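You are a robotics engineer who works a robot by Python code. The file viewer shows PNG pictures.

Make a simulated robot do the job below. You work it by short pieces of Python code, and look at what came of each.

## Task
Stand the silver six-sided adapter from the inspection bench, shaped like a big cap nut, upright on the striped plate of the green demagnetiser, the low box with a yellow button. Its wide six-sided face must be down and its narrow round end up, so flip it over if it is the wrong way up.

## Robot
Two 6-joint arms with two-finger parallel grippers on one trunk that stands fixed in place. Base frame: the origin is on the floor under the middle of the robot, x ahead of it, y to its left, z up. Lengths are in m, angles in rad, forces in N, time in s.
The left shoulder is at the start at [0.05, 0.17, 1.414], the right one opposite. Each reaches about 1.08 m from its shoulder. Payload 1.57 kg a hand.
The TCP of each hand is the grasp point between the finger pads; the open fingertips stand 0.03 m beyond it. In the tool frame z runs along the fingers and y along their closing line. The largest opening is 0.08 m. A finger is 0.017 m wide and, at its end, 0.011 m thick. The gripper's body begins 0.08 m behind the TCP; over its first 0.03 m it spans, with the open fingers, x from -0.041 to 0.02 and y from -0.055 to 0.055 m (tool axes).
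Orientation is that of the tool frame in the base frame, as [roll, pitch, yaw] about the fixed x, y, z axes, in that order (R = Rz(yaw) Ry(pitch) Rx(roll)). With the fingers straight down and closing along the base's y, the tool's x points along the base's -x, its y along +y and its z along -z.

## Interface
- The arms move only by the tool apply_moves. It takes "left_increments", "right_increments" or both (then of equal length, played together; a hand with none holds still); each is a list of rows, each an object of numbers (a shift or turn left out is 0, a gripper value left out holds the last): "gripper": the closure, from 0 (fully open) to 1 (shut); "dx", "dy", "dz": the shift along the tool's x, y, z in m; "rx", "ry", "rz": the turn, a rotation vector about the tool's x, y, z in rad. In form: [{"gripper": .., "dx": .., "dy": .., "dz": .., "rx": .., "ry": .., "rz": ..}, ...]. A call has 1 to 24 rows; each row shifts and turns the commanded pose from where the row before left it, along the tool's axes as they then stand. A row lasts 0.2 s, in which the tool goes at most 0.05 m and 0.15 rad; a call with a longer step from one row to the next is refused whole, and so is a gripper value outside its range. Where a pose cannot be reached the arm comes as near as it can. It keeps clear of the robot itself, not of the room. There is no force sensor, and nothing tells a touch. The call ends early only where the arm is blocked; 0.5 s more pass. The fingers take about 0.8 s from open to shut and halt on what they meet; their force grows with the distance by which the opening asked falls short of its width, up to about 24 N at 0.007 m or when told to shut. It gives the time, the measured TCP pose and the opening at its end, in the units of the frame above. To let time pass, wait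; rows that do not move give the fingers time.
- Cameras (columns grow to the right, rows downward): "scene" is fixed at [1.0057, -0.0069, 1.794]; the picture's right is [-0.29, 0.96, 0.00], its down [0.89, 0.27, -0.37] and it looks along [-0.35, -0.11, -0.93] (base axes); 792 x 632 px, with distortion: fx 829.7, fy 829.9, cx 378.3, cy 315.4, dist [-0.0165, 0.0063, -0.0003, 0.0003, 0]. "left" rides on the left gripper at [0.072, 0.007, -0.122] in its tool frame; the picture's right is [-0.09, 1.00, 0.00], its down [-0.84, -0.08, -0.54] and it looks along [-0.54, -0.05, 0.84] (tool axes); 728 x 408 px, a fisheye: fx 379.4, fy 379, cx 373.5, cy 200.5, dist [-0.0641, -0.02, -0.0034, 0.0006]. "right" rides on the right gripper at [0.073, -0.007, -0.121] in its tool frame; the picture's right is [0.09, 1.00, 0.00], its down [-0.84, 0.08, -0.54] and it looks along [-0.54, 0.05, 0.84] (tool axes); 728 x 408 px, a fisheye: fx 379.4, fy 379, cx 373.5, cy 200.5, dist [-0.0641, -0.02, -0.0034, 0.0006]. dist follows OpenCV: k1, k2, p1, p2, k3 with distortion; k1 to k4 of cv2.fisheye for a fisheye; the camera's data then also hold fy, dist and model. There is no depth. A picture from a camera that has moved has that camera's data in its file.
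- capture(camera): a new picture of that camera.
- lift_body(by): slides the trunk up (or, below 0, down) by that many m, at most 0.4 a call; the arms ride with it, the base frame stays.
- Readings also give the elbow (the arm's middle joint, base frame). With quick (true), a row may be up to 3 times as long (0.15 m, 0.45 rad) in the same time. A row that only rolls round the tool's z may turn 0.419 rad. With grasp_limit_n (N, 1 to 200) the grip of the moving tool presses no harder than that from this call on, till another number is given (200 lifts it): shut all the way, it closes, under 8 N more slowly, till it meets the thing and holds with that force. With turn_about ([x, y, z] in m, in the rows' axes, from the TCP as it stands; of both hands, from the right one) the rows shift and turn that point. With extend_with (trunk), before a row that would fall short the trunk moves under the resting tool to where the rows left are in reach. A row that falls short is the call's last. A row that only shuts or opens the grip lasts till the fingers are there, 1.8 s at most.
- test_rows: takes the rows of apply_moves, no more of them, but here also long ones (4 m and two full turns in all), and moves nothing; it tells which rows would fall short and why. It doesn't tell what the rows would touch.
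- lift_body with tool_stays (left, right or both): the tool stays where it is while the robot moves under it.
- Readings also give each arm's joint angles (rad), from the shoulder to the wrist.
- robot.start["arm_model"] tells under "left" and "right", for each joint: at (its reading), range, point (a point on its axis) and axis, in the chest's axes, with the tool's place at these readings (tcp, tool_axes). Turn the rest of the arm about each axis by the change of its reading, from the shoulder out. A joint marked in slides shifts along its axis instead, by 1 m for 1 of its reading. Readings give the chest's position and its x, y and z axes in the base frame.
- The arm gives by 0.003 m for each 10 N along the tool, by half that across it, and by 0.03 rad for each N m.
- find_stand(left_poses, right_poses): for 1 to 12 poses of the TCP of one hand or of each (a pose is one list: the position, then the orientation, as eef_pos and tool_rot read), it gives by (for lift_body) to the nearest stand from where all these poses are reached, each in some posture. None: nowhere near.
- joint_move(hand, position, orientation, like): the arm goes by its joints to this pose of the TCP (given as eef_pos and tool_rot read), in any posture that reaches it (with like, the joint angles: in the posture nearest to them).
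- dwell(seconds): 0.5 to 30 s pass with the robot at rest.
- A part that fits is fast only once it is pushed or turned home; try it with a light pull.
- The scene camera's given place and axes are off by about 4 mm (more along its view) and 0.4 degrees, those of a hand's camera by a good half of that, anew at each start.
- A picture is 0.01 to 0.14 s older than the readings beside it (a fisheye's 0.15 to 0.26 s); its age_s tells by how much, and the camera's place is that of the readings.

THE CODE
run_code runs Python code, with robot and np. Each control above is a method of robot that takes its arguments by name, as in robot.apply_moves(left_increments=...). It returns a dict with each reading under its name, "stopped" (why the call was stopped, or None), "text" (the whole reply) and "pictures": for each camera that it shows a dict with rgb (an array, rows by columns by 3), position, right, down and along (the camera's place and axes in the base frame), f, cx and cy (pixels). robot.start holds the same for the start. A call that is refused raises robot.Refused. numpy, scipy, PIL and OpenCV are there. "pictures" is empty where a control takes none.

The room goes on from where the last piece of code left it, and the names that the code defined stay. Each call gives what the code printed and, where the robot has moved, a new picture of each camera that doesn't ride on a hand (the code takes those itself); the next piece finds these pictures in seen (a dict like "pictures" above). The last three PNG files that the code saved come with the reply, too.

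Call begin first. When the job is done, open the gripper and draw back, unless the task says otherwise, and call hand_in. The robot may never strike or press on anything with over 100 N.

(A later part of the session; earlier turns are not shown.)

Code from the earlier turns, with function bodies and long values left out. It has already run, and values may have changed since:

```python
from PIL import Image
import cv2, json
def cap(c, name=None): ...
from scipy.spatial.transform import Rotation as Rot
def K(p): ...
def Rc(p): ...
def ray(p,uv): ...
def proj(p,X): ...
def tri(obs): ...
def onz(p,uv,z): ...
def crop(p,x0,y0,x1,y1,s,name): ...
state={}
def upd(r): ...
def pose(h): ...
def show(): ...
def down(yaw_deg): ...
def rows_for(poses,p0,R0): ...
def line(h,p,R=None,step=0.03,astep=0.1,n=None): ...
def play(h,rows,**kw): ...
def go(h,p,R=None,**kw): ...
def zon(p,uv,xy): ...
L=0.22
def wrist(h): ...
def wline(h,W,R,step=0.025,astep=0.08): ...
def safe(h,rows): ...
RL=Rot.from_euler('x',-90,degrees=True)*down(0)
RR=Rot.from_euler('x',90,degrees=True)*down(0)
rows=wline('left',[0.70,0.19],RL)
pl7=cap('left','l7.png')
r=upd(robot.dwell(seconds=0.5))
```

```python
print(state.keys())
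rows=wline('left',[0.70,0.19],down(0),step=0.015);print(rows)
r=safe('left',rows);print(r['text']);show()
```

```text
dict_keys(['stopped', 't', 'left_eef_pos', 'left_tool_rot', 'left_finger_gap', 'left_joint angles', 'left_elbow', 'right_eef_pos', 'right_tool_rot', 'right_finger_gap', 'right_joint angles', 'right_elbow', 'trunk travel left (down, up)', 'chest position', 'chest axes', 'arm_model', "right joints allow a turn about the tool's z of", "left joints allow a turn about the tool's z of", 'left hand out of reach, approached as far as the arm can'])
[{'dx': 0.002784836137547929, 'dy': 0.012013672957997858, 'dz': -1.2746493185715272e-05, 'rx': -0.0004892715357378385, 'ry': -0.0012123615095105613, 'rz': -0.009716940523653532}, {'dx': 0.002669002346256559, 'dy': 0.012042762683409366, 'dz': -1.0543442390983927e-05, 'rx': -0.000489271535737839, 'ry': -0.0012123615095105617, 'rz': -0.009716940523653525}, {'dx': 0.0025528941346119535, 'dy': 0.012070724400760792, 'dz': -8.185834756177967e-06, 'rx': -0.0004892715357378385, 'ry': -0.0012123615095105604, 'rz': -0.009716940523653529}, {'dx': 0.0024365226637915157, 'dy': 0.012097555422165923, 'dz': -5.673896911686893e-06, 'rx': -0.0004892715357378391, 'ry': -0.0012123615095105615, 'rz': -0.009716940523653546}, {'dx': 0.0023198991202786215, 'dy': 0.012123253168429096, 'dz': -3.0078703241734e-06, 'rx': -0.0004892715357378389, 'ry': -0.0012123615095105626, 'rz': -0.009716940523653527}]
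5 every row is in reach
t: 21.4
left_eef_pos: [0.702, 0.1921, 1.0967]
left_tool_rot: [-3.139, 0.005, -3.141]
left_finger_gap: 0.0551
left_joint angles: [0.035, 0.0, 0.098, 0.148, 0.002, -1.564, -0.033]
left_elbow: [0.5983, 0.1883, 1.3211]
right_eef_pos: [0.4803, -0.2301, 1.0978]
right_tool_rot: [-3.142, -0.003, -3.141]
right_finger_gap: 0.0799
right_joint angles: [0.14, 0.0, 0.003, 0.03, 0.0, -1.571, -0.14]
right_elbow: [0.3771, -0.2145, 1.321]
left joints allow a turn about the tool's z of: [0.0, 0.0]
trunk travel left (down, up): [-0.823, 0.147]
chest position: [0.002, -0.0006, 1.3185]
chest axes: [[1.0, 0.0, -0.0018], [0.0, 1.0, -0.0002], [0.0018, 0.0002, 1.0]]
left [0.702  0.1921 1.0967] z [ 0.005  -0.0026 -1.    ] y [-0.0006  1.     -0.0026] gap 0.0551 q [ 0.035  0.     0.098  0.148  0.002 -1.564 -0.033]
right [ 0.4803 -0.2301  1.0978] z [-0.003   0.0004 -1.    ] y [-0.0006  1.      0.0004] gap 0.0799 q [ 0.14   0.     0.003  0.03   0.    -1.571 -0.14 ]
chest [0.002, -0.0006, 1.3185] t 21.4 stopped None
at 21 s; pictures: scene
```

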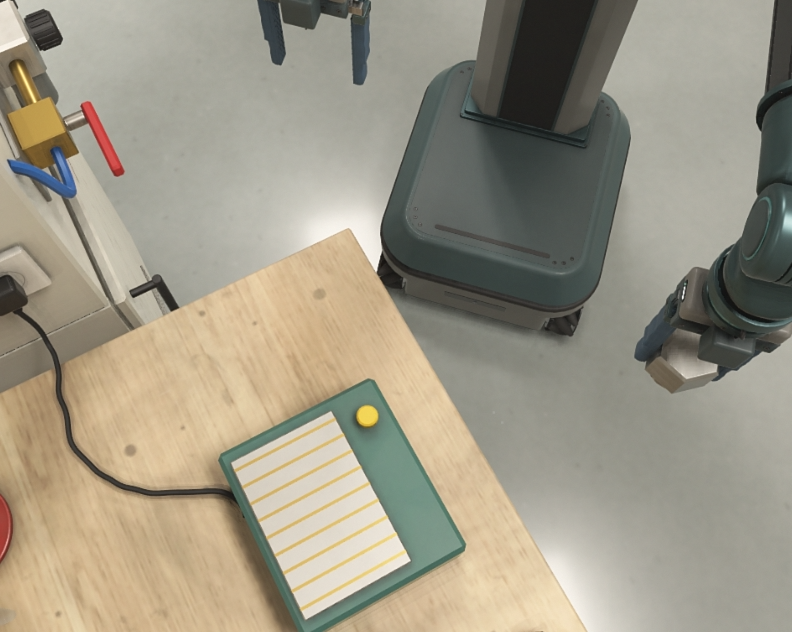

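```python
k='left hand out of reach, approached as far as the arm can';print(state.pop(k))
def play(h,rows,**kw):
    for i in range(0,len(rows),24):
        r=upd(robot.apply_moves(**{h+'_increments':rows[i:i+24]},**kw))
        odd=[k for k in r if 'reach' in k or 'short' in k]
        if r['stopped'] or odd: print('STOP/SHORT',r['stopped'],[(k,r[k]) for k in odd]);break
    return r
r=safe('left',wline('left',[0.70,0.19],RL));show()
if r: print(r['text'])
pl8=cap('left','l8.png')
```

```text
row 15 (row 15: the arm can't take that pose from this posture; short by 0.013 m and 0.017 rad)
20 every row is in reach
left [ 0.6972 -0.0329  1.3149] z [ 0.0076 -0.9999 -0.0092] y [ 0.0019  0.0092 -1.    ] gap 0.0551 q [ 0.028  0.     0.099  0.145  1.564 -1.592 -0.003]
right [ 0.4802 -0.2304  1.0975] z [-0.003   0.0004 -1.    ] y [-0.0006  1.      0.0004] gap 0.0799 q [ 0.14   0.     0.003  0.03   0.    -1.571 -0.14 ]
chest [0.0018, -0.001, 1.3182] t 25.9 stopped None
t: 25.9
left_eef_pos: [0.6972, -0.0329, 1.3149]
left_tool_rot: [-1.58, 0.002, -3.134]
left_finger_gap: 0.0551
left_joint angles: [0.028, 0.0, 0.099, 0.145, 1.564, -1.592, -0.003]
left_elbow: [0.5938, 0.1837, 1.3194]
right_eef_pos: [0.4802, -0.2304, 1.0975]
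right_tool_rot: [-3.142, -0.003, -3.141]
right_finger_gap: 0.0799
right_joint angles: [0.14, 0.0, 0.003, 0.03, 0.0, -1.571, -0.14]
right_elbow: [0.3771, -0.2145, 1.321]
left joints allow a turn about the tool's z of: [2.967, -2.967]
trunk travel left (down, up): [-0.823, 0.147]
chest position: [0.0018, -0.001, 1.3182]
chest axes: [[1.0, 0.0, -0.0017], [0.0, 1.0, 0.0002], [0.0017, -0.0002, 1.0]]
at 26 s; pictures: scene, l8.png
```

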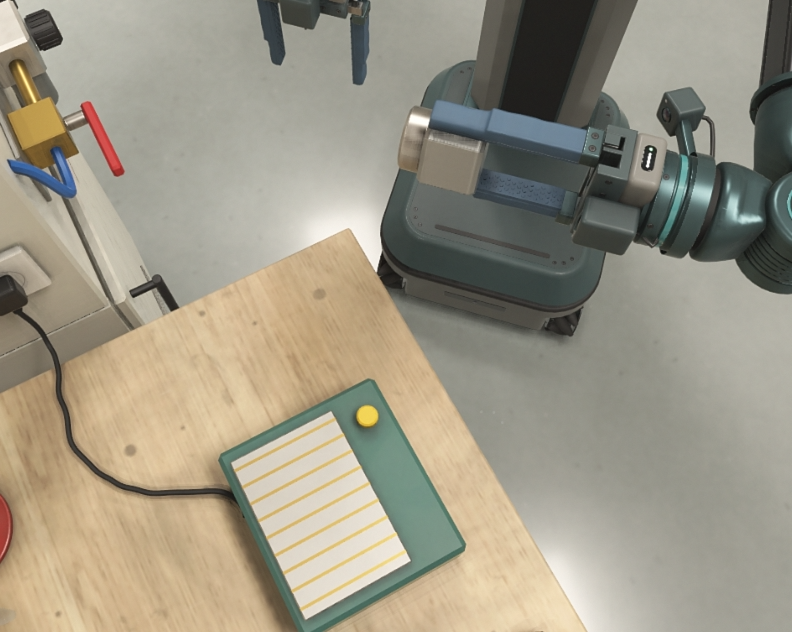

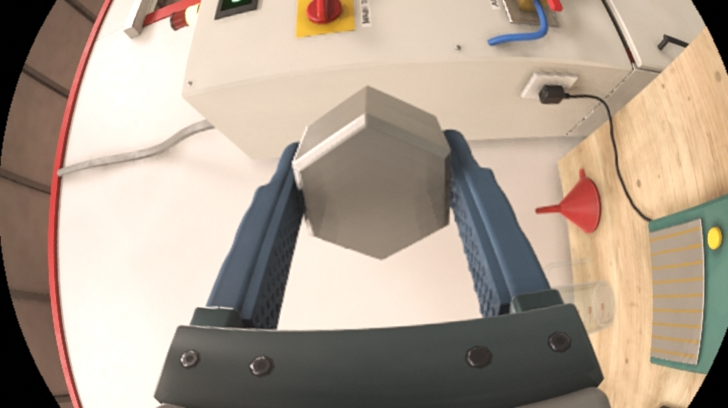

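```python
RL2=Rot.from_euler('y',30,degrees=True)*RL
RR2=Rot.from_euler('y',-30,degrees=True)*RR
safe('left',wline('left',[0.70,0.27],RL2,step=0.015));show()
safe('right',wline('right',[0.58,-0.28],down(0),step=0.02));show()
safe('right',wline('right',[0.58,-0.28],RR));show()
pr3=cap('right','r3.png')
```

```text
7 every row is in reach
left [0.7006 0.0501 1.3182] z [-0.0077 -0.9999  0.0085] y [-0.4995 -0.0035 -0.8663] gap 0.0551 q [ 0.154  0.     0.106  0.15   1.578 -1.733  0.522]
right [ 0.4802 -0.2302  1.0975] z [-0.003   0.0004 -1.    ] y [-0.0006  1.      0.0004] gap 0.0799 q [ 0.14   0.     0.003  0.03   0.    -1.571 -0.14 ]
chest [0.0018, -0.0008, 1.3182] t 28.3 stopped None
6 every row is in reach
left [0.7009 0.0501 1.318 ] z [-0.0077 -0.9999  0.0085] y [-0.4995 -0.0035 -0.8663] gap 0.0551 q [ 0.154  0.     0.106  0.15   1.578 -1.733  0.522]
right [ 0.5787 -0.2799  1.0966] z [ 0.002   0.0056 -1.    ] y [-0.0006  1.      0.0056] gap 0.0799 q [ 0.209  0.     0.056  0.082  0.005 -1.567 -0.211]
chest [0.0022, -0.0009, 1.3182] t 30.0 stopped None
20 every row is in reach
left [0.7008 0.0502 1.318 ] z [-0.0077 -0.9999  0.0085] y [-0.4995 -0.0035 -0.8663] gap 0.0551 q [ 0.154  0.     0.106  0.15   1.578 -1.733  0.522]
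right [ 0.5832 -0.0587  1.3146] z [ 0.0046  0.9999 -0.0102] y [-0.001   0.0102  0.9999] gap 0.0799 q [ 0.202  0.     0.059  0.082  1.562 -1.766 -0.005]
chest [0.0021, -0.0008, 1.3182] t 34.5 stopped None
at 34 s; pictures: scene, r3.png
```

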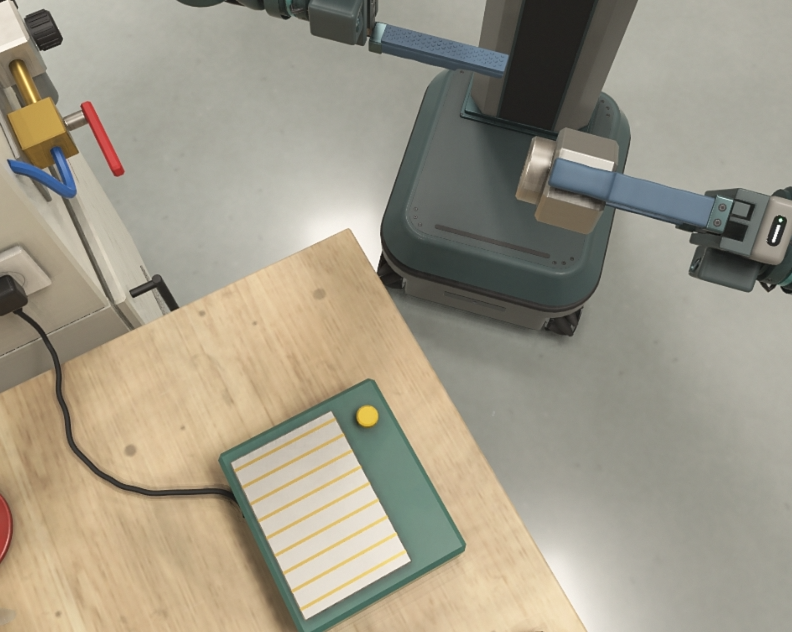

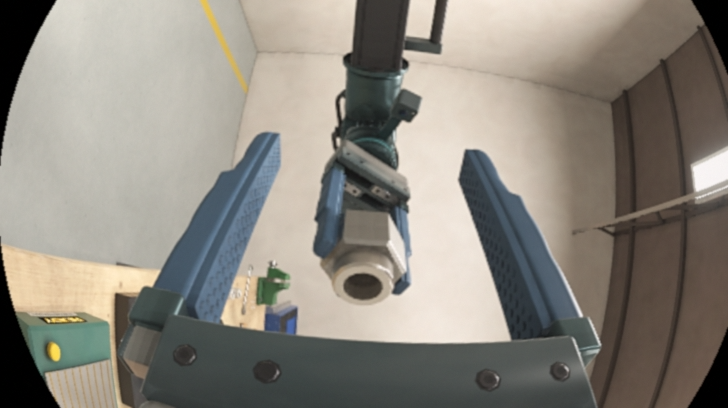

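```python
safe('right',wline('right',[0.70,-0.28],RR2,step=0.015));show()
pr4=cap('right','r4.png');pl9=cap('left','l9.png')
```

```text
9 every row is in reach
left [0.7007 0.0502 1.318 ] z [-0.0077 -0.9999  0.0085] y [-0.4995 -0.0035 -0.8663] gap 0.0551 q [ 0.154  0.     0.106  0.15   1.578 -1.733  0.522]
right [ 0.6956 -0.0609  1.3168] z [-0.0008  1.      0.0024] y [-0.5021 -0.0025  0.8648] gap 0.0799 q [ 0.171  0.     0.115  0.138  1.573 -1.742 -0.527]
chest [0.0022, -0.0008, 1.3182] t 36.9 stopped None
at 37 s; pictures: scene, r4.png, l9.png
```

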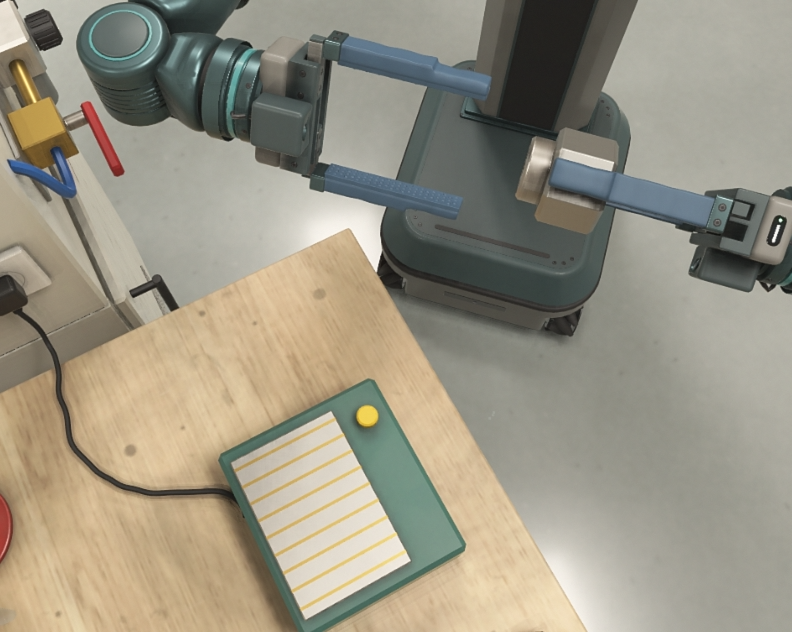

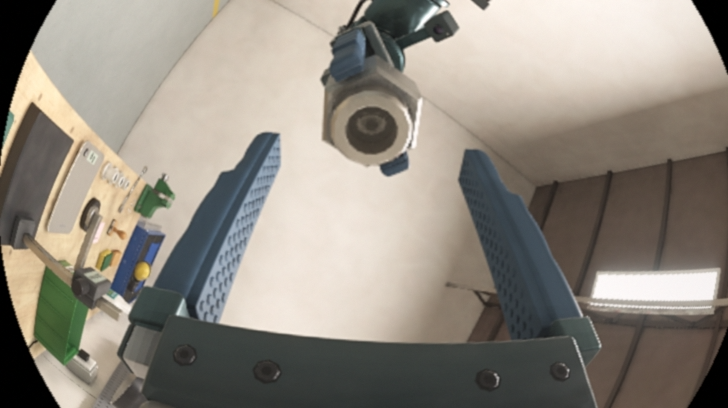

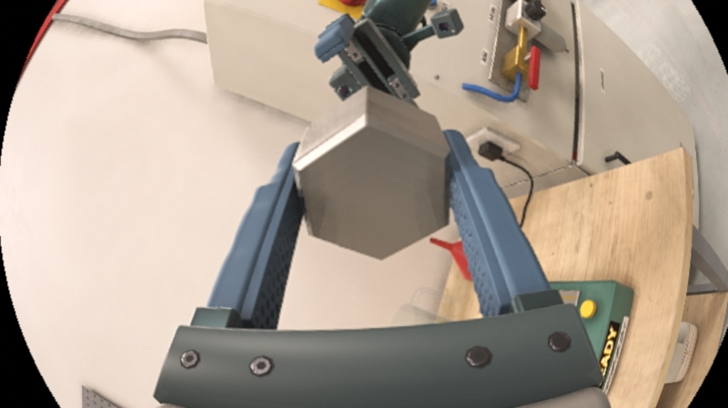

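```python
def model(p,R,off=(0,0),z0=-0.007,z1=0.032,z2=0.047,af=0.0555,rr=0.021):
    a=np.radians(np.arange(7)*60);rc=af/np.sqrt(3);t=np.linspace(0,2*np.pi,40)
    cs=[np.c_[rc*np.cos(a)+off[0],rc*np.sin(a)+off[1],np.full(7,z)] for z in(z0,z1)]
    cs.append(np.c_[rr*np.cos(t)+off[0],rr*np.sin(t)+off[1],np.full(40,z2)])
    return [p+R.apply(c) for c in cs]
def tips(h):
    p,R=pose(h);g=state[h+'_finger_gap']/2
    return [p+R.apply([[.0085,s*g,0],[.0085,s*g,.03],[-.0085,s*g,.03],[-.0085,s*g,0]]) for s in(-1,1)]
def overlay(pic,curves,box,s,name):
    x0,y0,x1,y1=box
    im=np.array(Image.fromarray(pic['rgb'][y0:y1,x0:x1]).resize(((x1-x0)*s,(y1-y0)*s),Image.BICUBIC))
    cols=[(255,0,0),(0,200,0),(0,0,255),(255,255,0),(255,255,0),(255,0,255),(255,0,255)]
    for i,c in enumerate(curves):
        u=(proj(pic,c)-[x0,y0]+0.5)*s
        cv2.polylines(im,[u.round().astype(np.int32)],False,cols[i%7],1,cv2.LINE_AA)
    Image.fromarray(im).save(name)
cv=model(*pose('left'))+tips('right')+tips('left')
overlay(seen['scene'],cv,(400,50,660,260),4,'a.png')
overlay(pr4,cv,(240,10,510,230),4,'b.png')
overlay(pl9,cv,(250,60,500,280),4,'c.png')
```

```text
at 37 s; pictures: a.png, b.png, c.png
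```

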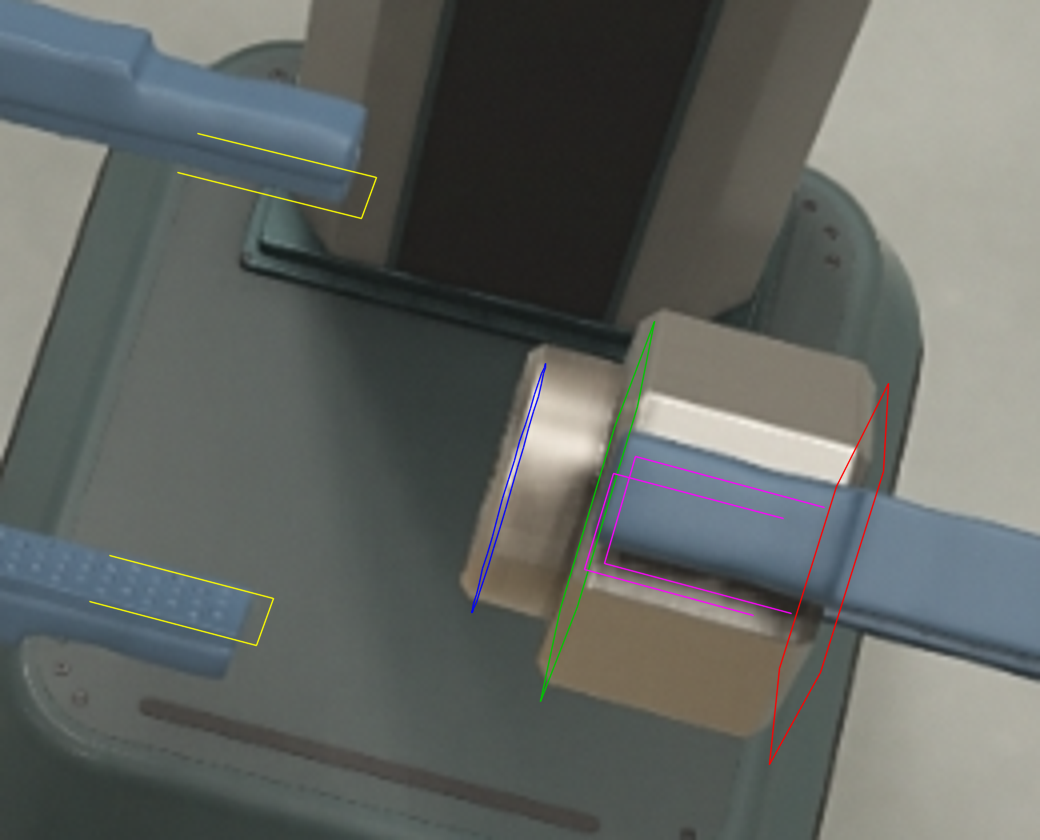

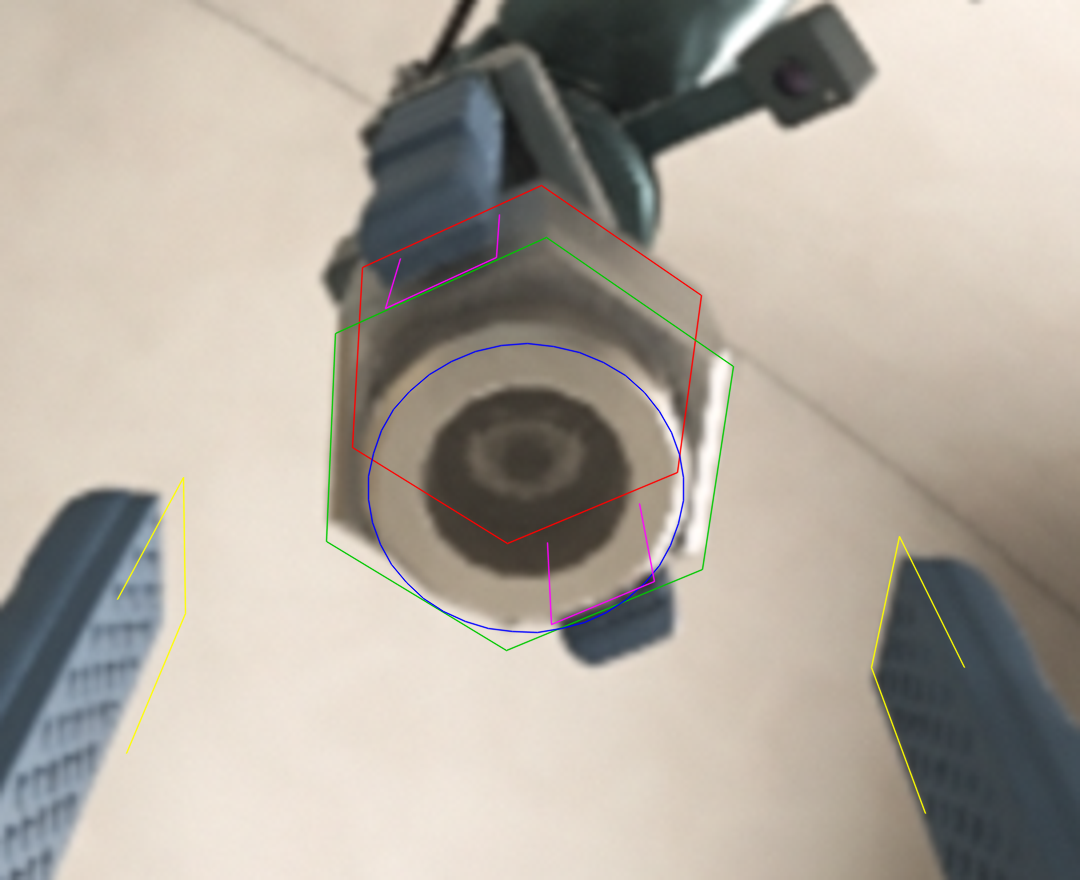

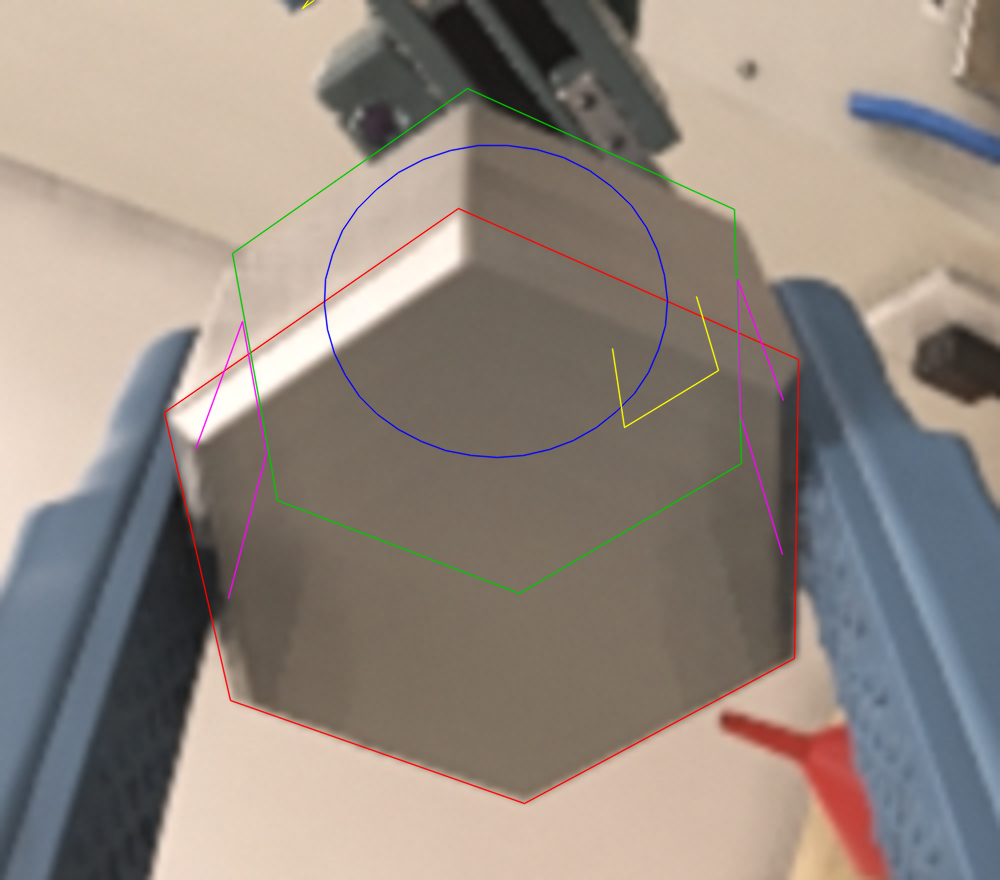

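```python
pL,RLm=pose('left')
tgt=pL+RLm.apply([0,0,0.028]);print(tgt)
t1=tgt+[0,-0.04,0];t1[2]=1.3175
safe('right',line('right',t1,RR2,step=0.01));show()
pr5=cap('right','r5.png');sc=cap('scene')
cv=model(*pose('left'))+tips('right')+tips('left')
overlay(sc,cv,(400,50,660,260),4,'a.png')
overlay(pr5,cv,(240,10,510,230),4,'b.png')
```

```text
[0.7005 0.0222 1.3182]
5 every row is in reach
left [0.7008 0.0503 1.3179] z [-0.0077 -0.9999  0.0085] y [-0.4995 -0.0035 -0.8663] gap 0.0551 q [ 0.154  0.     0.106  0.15   1.578 -1.733  0.522]
right [ 0.7012 -0.0181  1.3178] z [-0.0013  1.      0.0033] y [-0.5003 -0.0035  0.8658] gap 0.0799 q [ 0.105  0.     0.115  0.138  1.574 -1.676 -0.525]
chest [0.0023, -0.0007, 1.3182] t 38.3 stopped None
at 38 s; pictures: scene, scene.png, a.png, b.png
```

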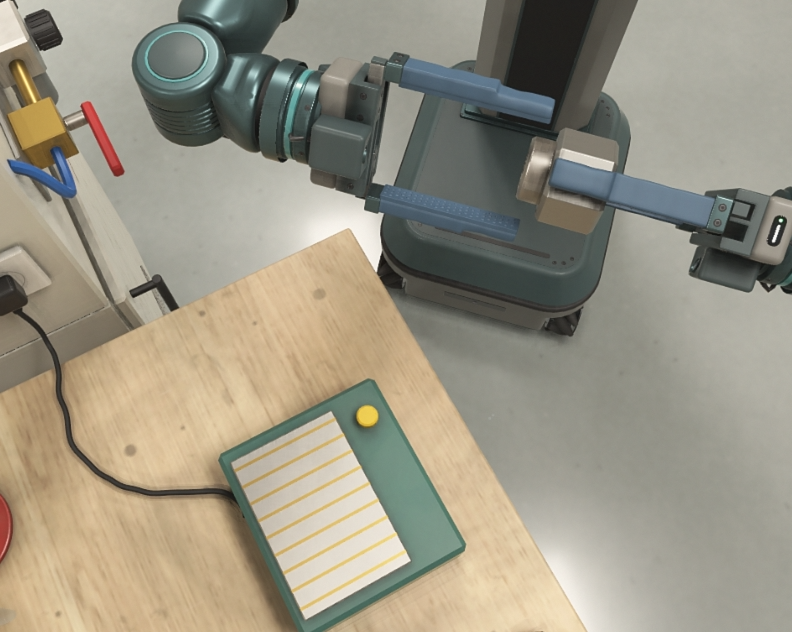

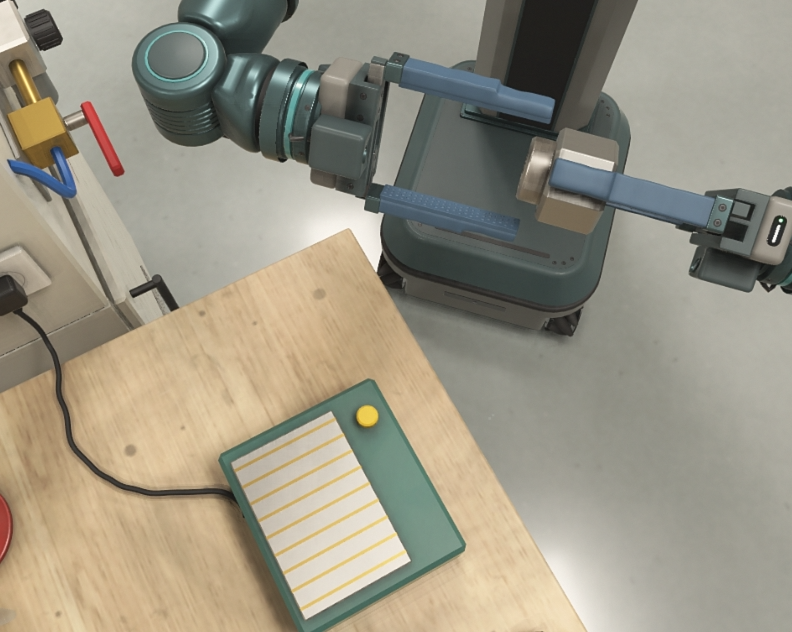

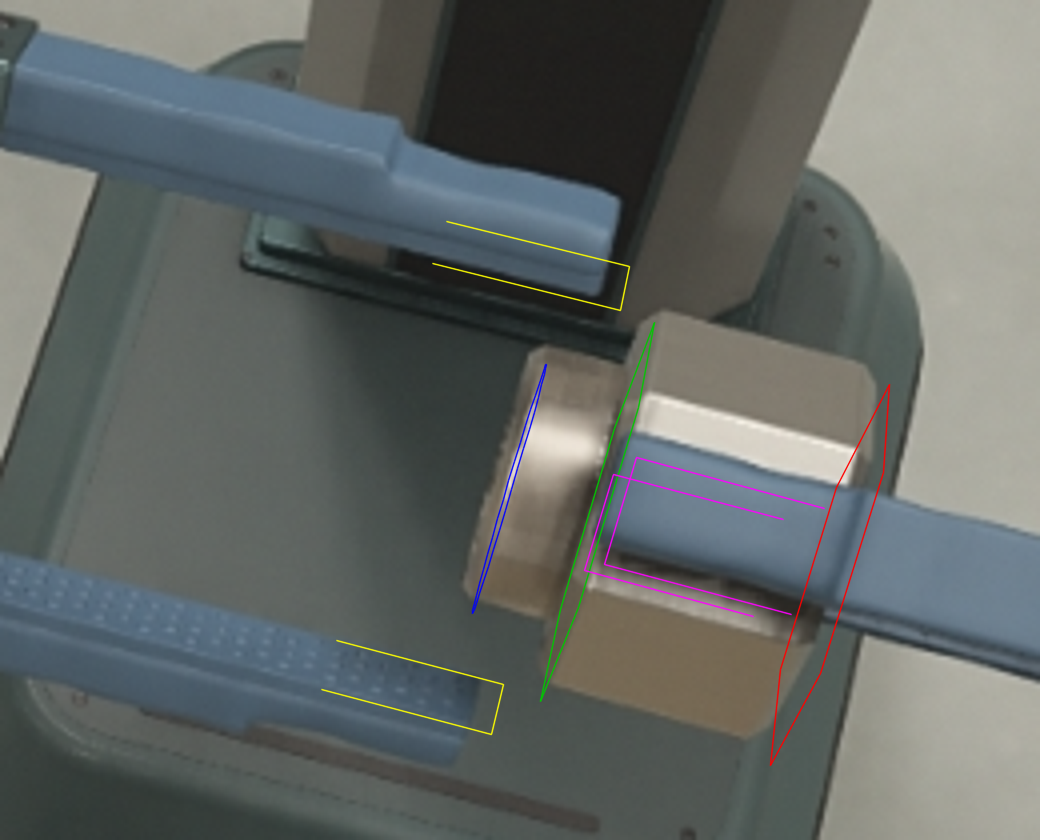

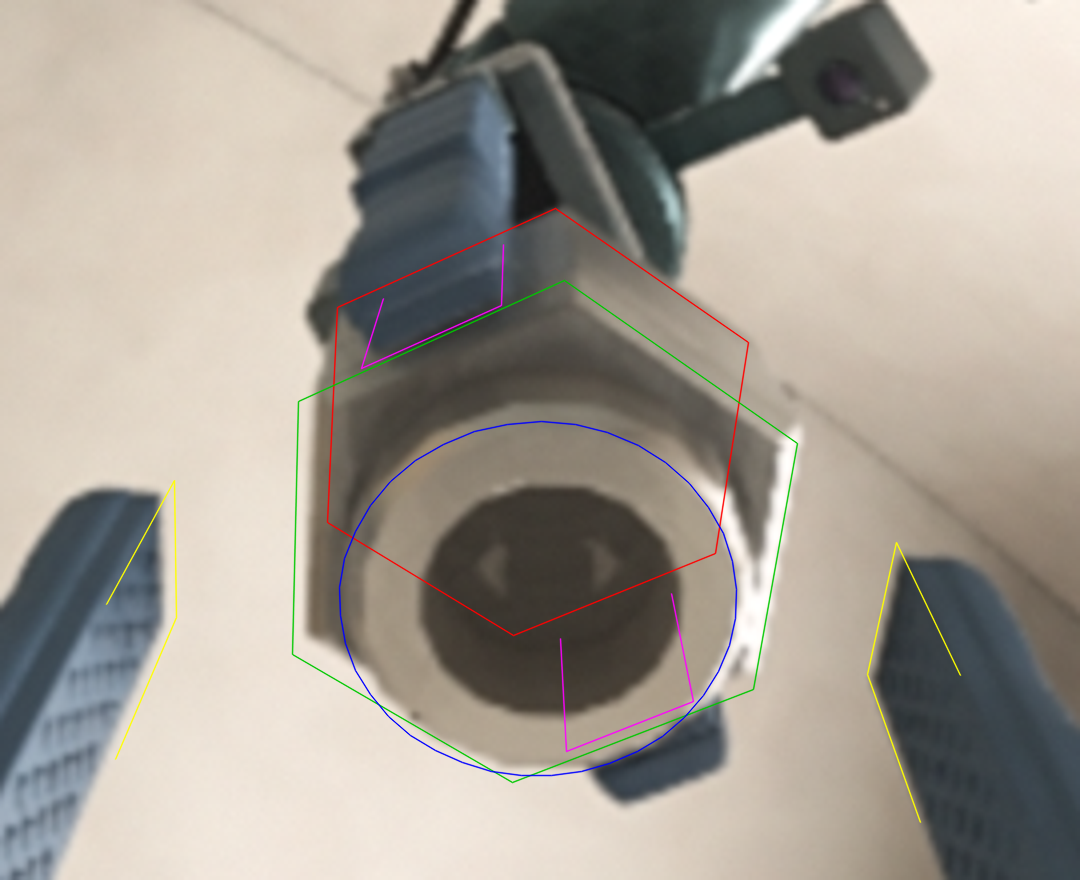

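```python
p,R=pose('right')
t2=p+R.apply([0.001,0.0015,0.0]);t2[1]=0.0228;print(t2)
safe('right',line('right',t2,RR2,step=0.008));show()
pr6=cap('right','r6.png');sc=robot.capture(camera='scene')['pictures']['scene'];pl10=cap('left','l10.png')
crop(sc,440,70,700,280,4,'a.png')
```

```text
[0.6996 0.0228 1.3186]
6 every row is in reach
left [0.7008 0.0503 1.3179] z [-0.0077 -0.9999  0.0085] y [-0.4995 -0.0035 -0.8663] gap 0.0551 q [ 0.154  0.     0.106  0.15   1.578 -1.733  0.522]
right [0.7    0.0236 1.3163] z [-0.0003  1.      0.0016] y [-0.5012 -0.0015  0.8653] gap 0.0799 q [ 0.04   0.     0.113  0.134  1.573 -1.611 -0.527]
chest [0.0023, -0.0007, 1.3182] t 40.0 stopped None
at 40 s; pictures: scene, r6.png, l10.png, a.png
```

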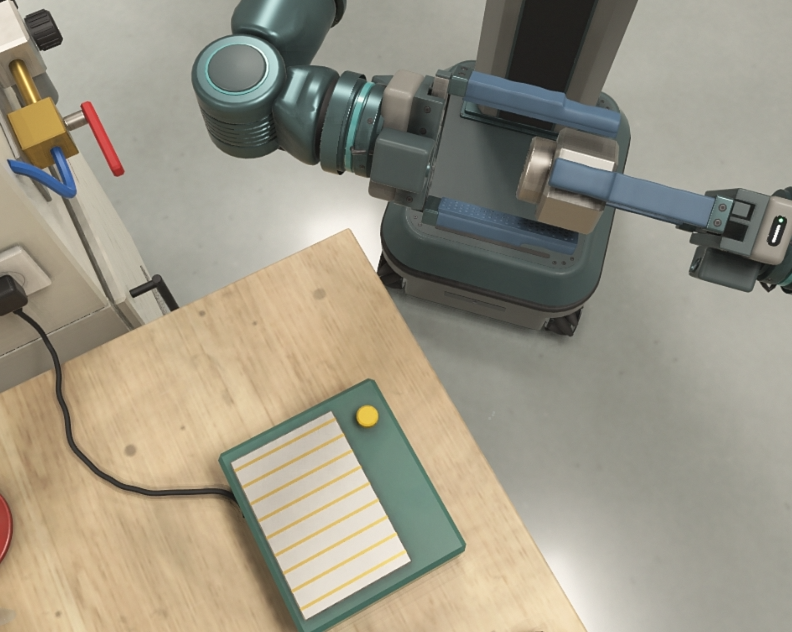

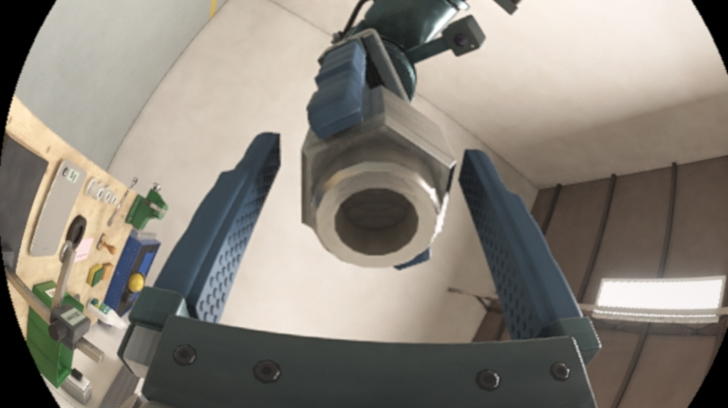

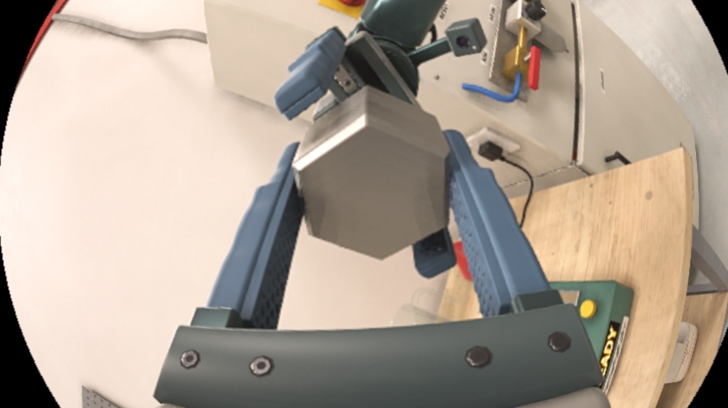

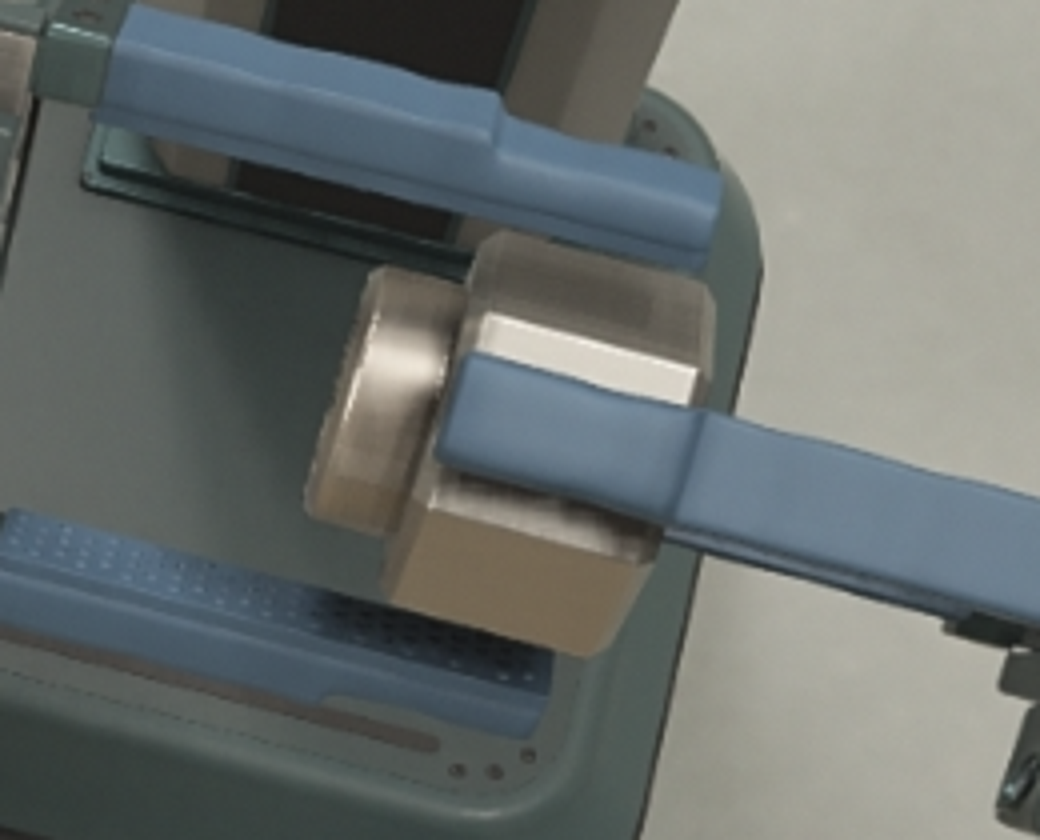

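```python
p,R=pose('left')
t=p+[0.0005,0,-0.0022]
safe('left',line('left',t,RL2,n=2));show()
pr6=cap('right','r6.png');sc=robot.capture(camera='scene')['pictures']['scene']
crop(sc,440,70,700,280,4,'a.png');crop(pr6,240,60,510,290,4,'b.png')
```

```text
2 every row is in reach
left [0.7008 0.0496 1.3172] z [ 0.0003 -1.      0.0016] y [-0.4986 -0.0015 -0.8668] gap 0.0551 q [ 0.154  0.     0.105  0.148  1.573 -1.723  0.522]
right [0.7001 0.0236 1.3163] z [-0.0003  1.      0.0016] y [-0.5012 -0.0015  0.8653] gap 0.0799 q [ 0.04   0.     0.113  0.134  1.573 -1.611 -0.527]
chest [0.0023, -0.0006, 1.3182] t 40.7 stopped None
at 41 s; pictures: scene, r6.png, a.png, b.png
```

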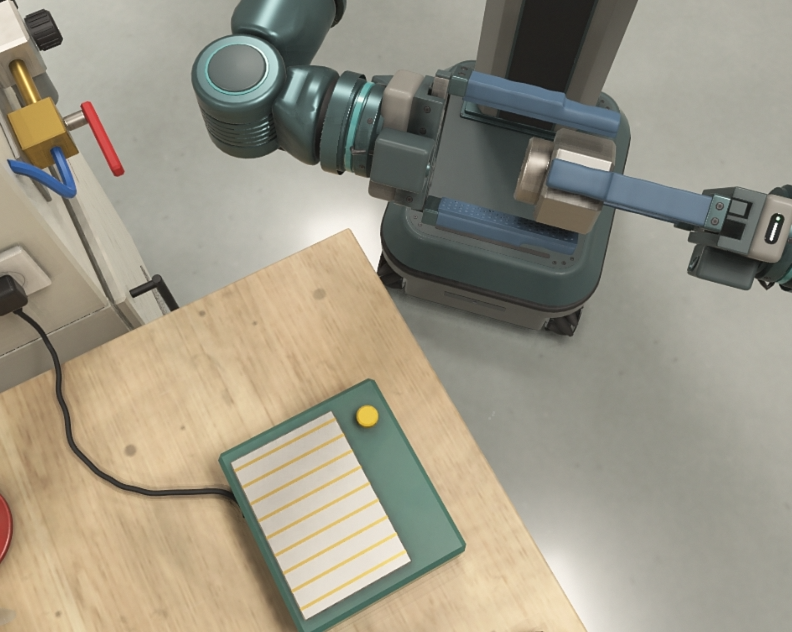

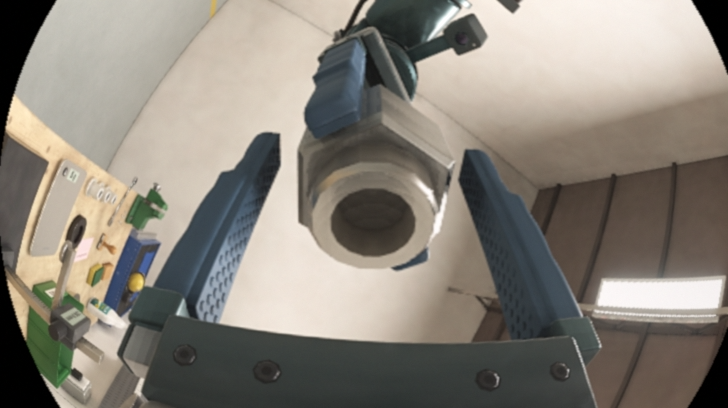

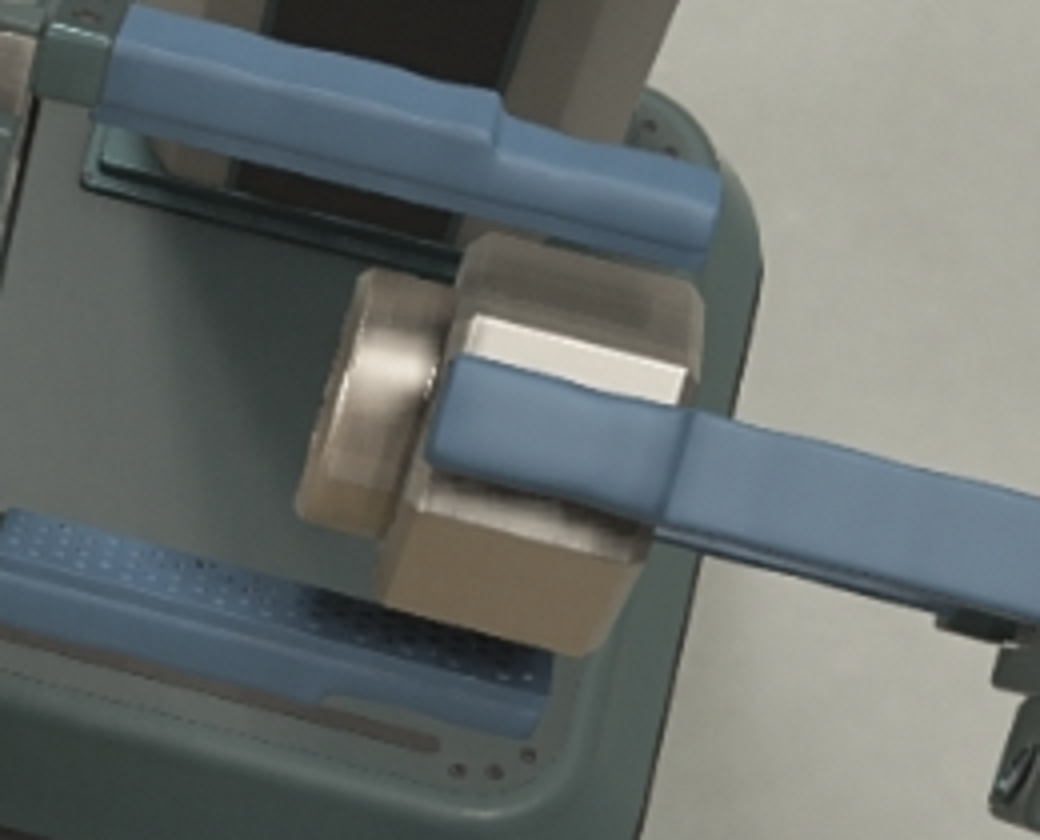

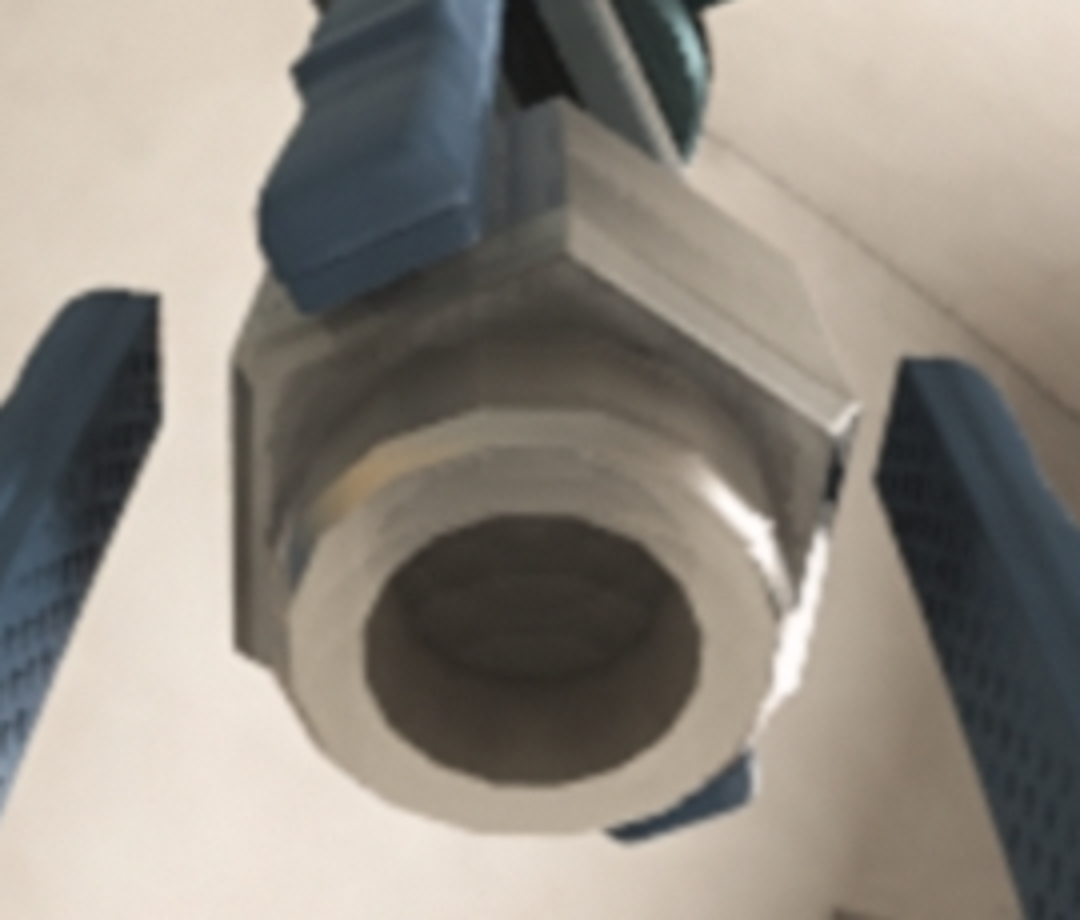

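```python
play('right',[dict(dz=-0.002,gripper=0.0)]);show()
play('right',[dict(gripper=0.2)])
play('right',[dict(gripper=1.0),{},{}]);show()
pr7=cap('right','r7.png');sc=robot.capture(camera='scene')['pictures']['scene'];pl11=cap('left','l11.png')
crop(sc,440,70,700,280,4,'a.png')
```

```text
left [0.7008 0.0498 1.3172] z [ 0.0003 -1.      0.0016] y [-0.4986 -0.0015 -0.8668] gap 0.0551 q [ 0.154  0.     0.105  0.148  1.573 -1.723  0.522]
right [0.7013 0.0216 1.3168] z [-0.0025  1.      0.0016] y [-0.5012 -0.0026  0.8653] gap 0.0799 q [ 0.044  0.     0.113  0.136  1.573 -1.614 -0.527]
chest [0.0023, -0.0006, 1.3182] t 41.4 stopped None
left [0.7013 0.0497 1.3168] z [ 0.0035 -1.      0.0016] y [-0.4995 -0.0031 -0.8663] gap 0.0551 q [ 0.154  0.     0.105  0.148  1.571 -1.721  0.522]
right [0.701  0.0212 1.3168] z [-0.0025  1.      0.0016] y [-0.4986 -0.0026  0.8668] gap 0.0549 q [ 0.044  0.     0.113  0.136  1.573 -1.614 -0.524]
chest [0.0024, -0.0006, 1.3182] t 43.8 stopped None
at 44 s; pictures: scene, r7.png, l11.png, a.png
```

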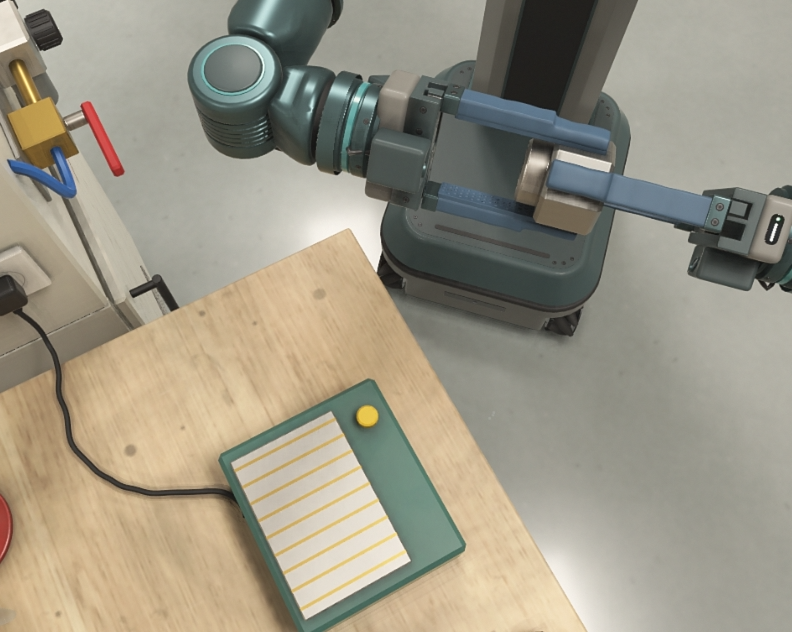

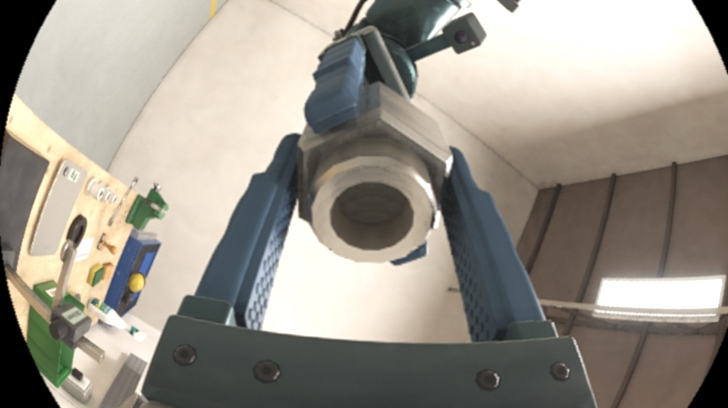

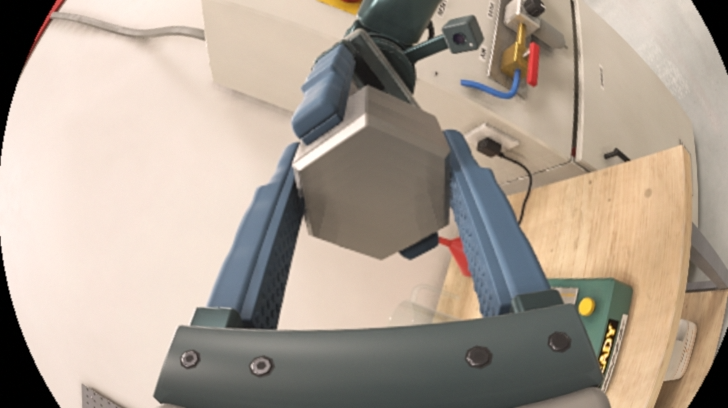

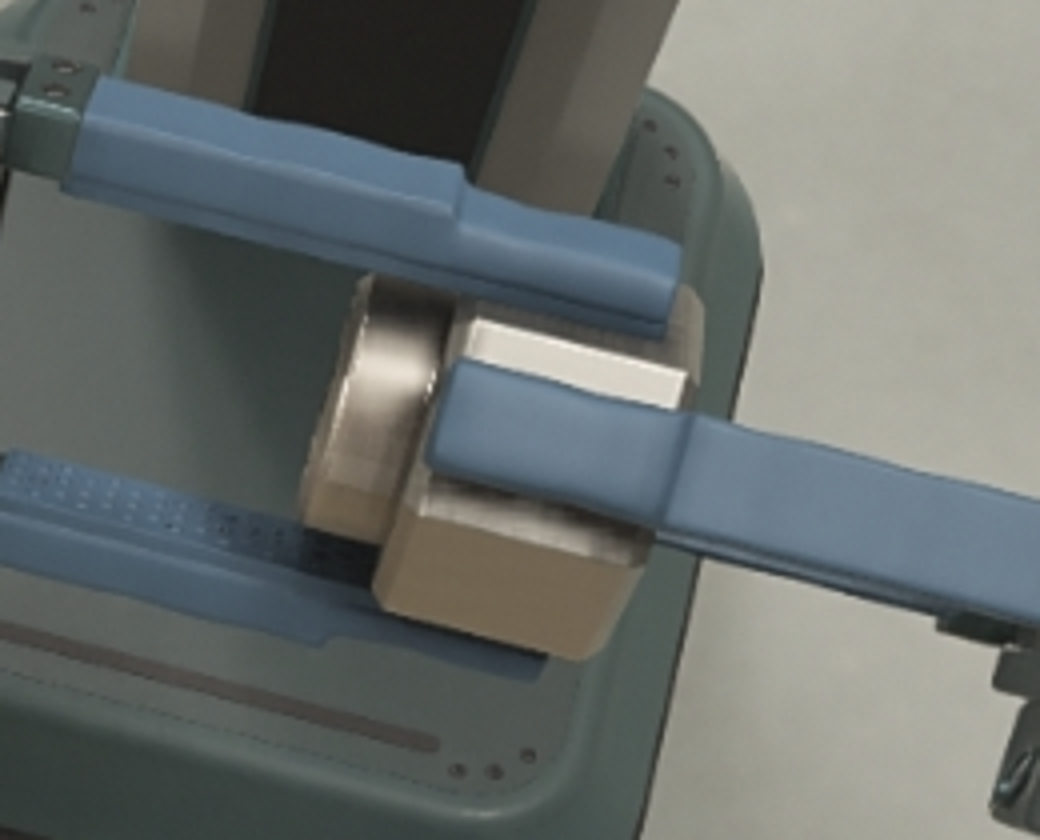

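```python
both=(pose('left'),pose('right'))
play('left',[dict(gripper=0.0),{},{}]);show()
pr8=cap('right','r8.png')
if state['left_finger_gap']>0.075 and state['right_finger_gap']>0.05:
    safe('left',[dict(dz=-0.01)]*4+[dict(dz=-0.02)]*3);show()
pr9=cap('right','r9.png');pl12=cap('left','l12.png')
```

```text
left [0.6997 0.0503 1.3156] z [ 0.0025 -1.     -0.0019] y [-0.5021  0.0004 -0.8648] gap 0.08 q [ 0.154  0.     0.105  0.148  1.569 -1.723  0.522]
right [0.7019 0.0208 1.3159] z [ 0.0005  1.     -0.0036] y [-0.5012  0.0034  0.8653] gap 0.0549 q [ 0.044  0.     0.113  0.136  1.567 -1.614 -0.525]
chest [0.0023, -0.0006, 1.3182] t 45.4 stopped None
7 every row is in reach
STOP/SHORT None [('left hand out of reach, approached as far as the arm can', "row 2 (row 2: the arm can't take that pose from this posture; short by 0.01 m and 0.0 rad)")]
left [0.6993 0.0603 1.3162] z [ 0.0035 -1.     -0.0002] y [-0.5021 -0.0016 -0.8648] gap 0.08 q [ 0.168  0.     0.105  0.15   1.571 -1.735  0.522]
right [0.7018 0.0208 1.3159] z [ 0.0005  1.     -0.0036] y [-0.5012  0.0034  0.8653] gap 0.0549 q [ 0.044  0.     0.113  0.136  1.567 -1.614 -0.525]
chest [0.0023, -0.0007, 1.3182] t 46.0 stopped None
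at 46 s; pictures: scene, r8.png, r9.png, l12.png
```

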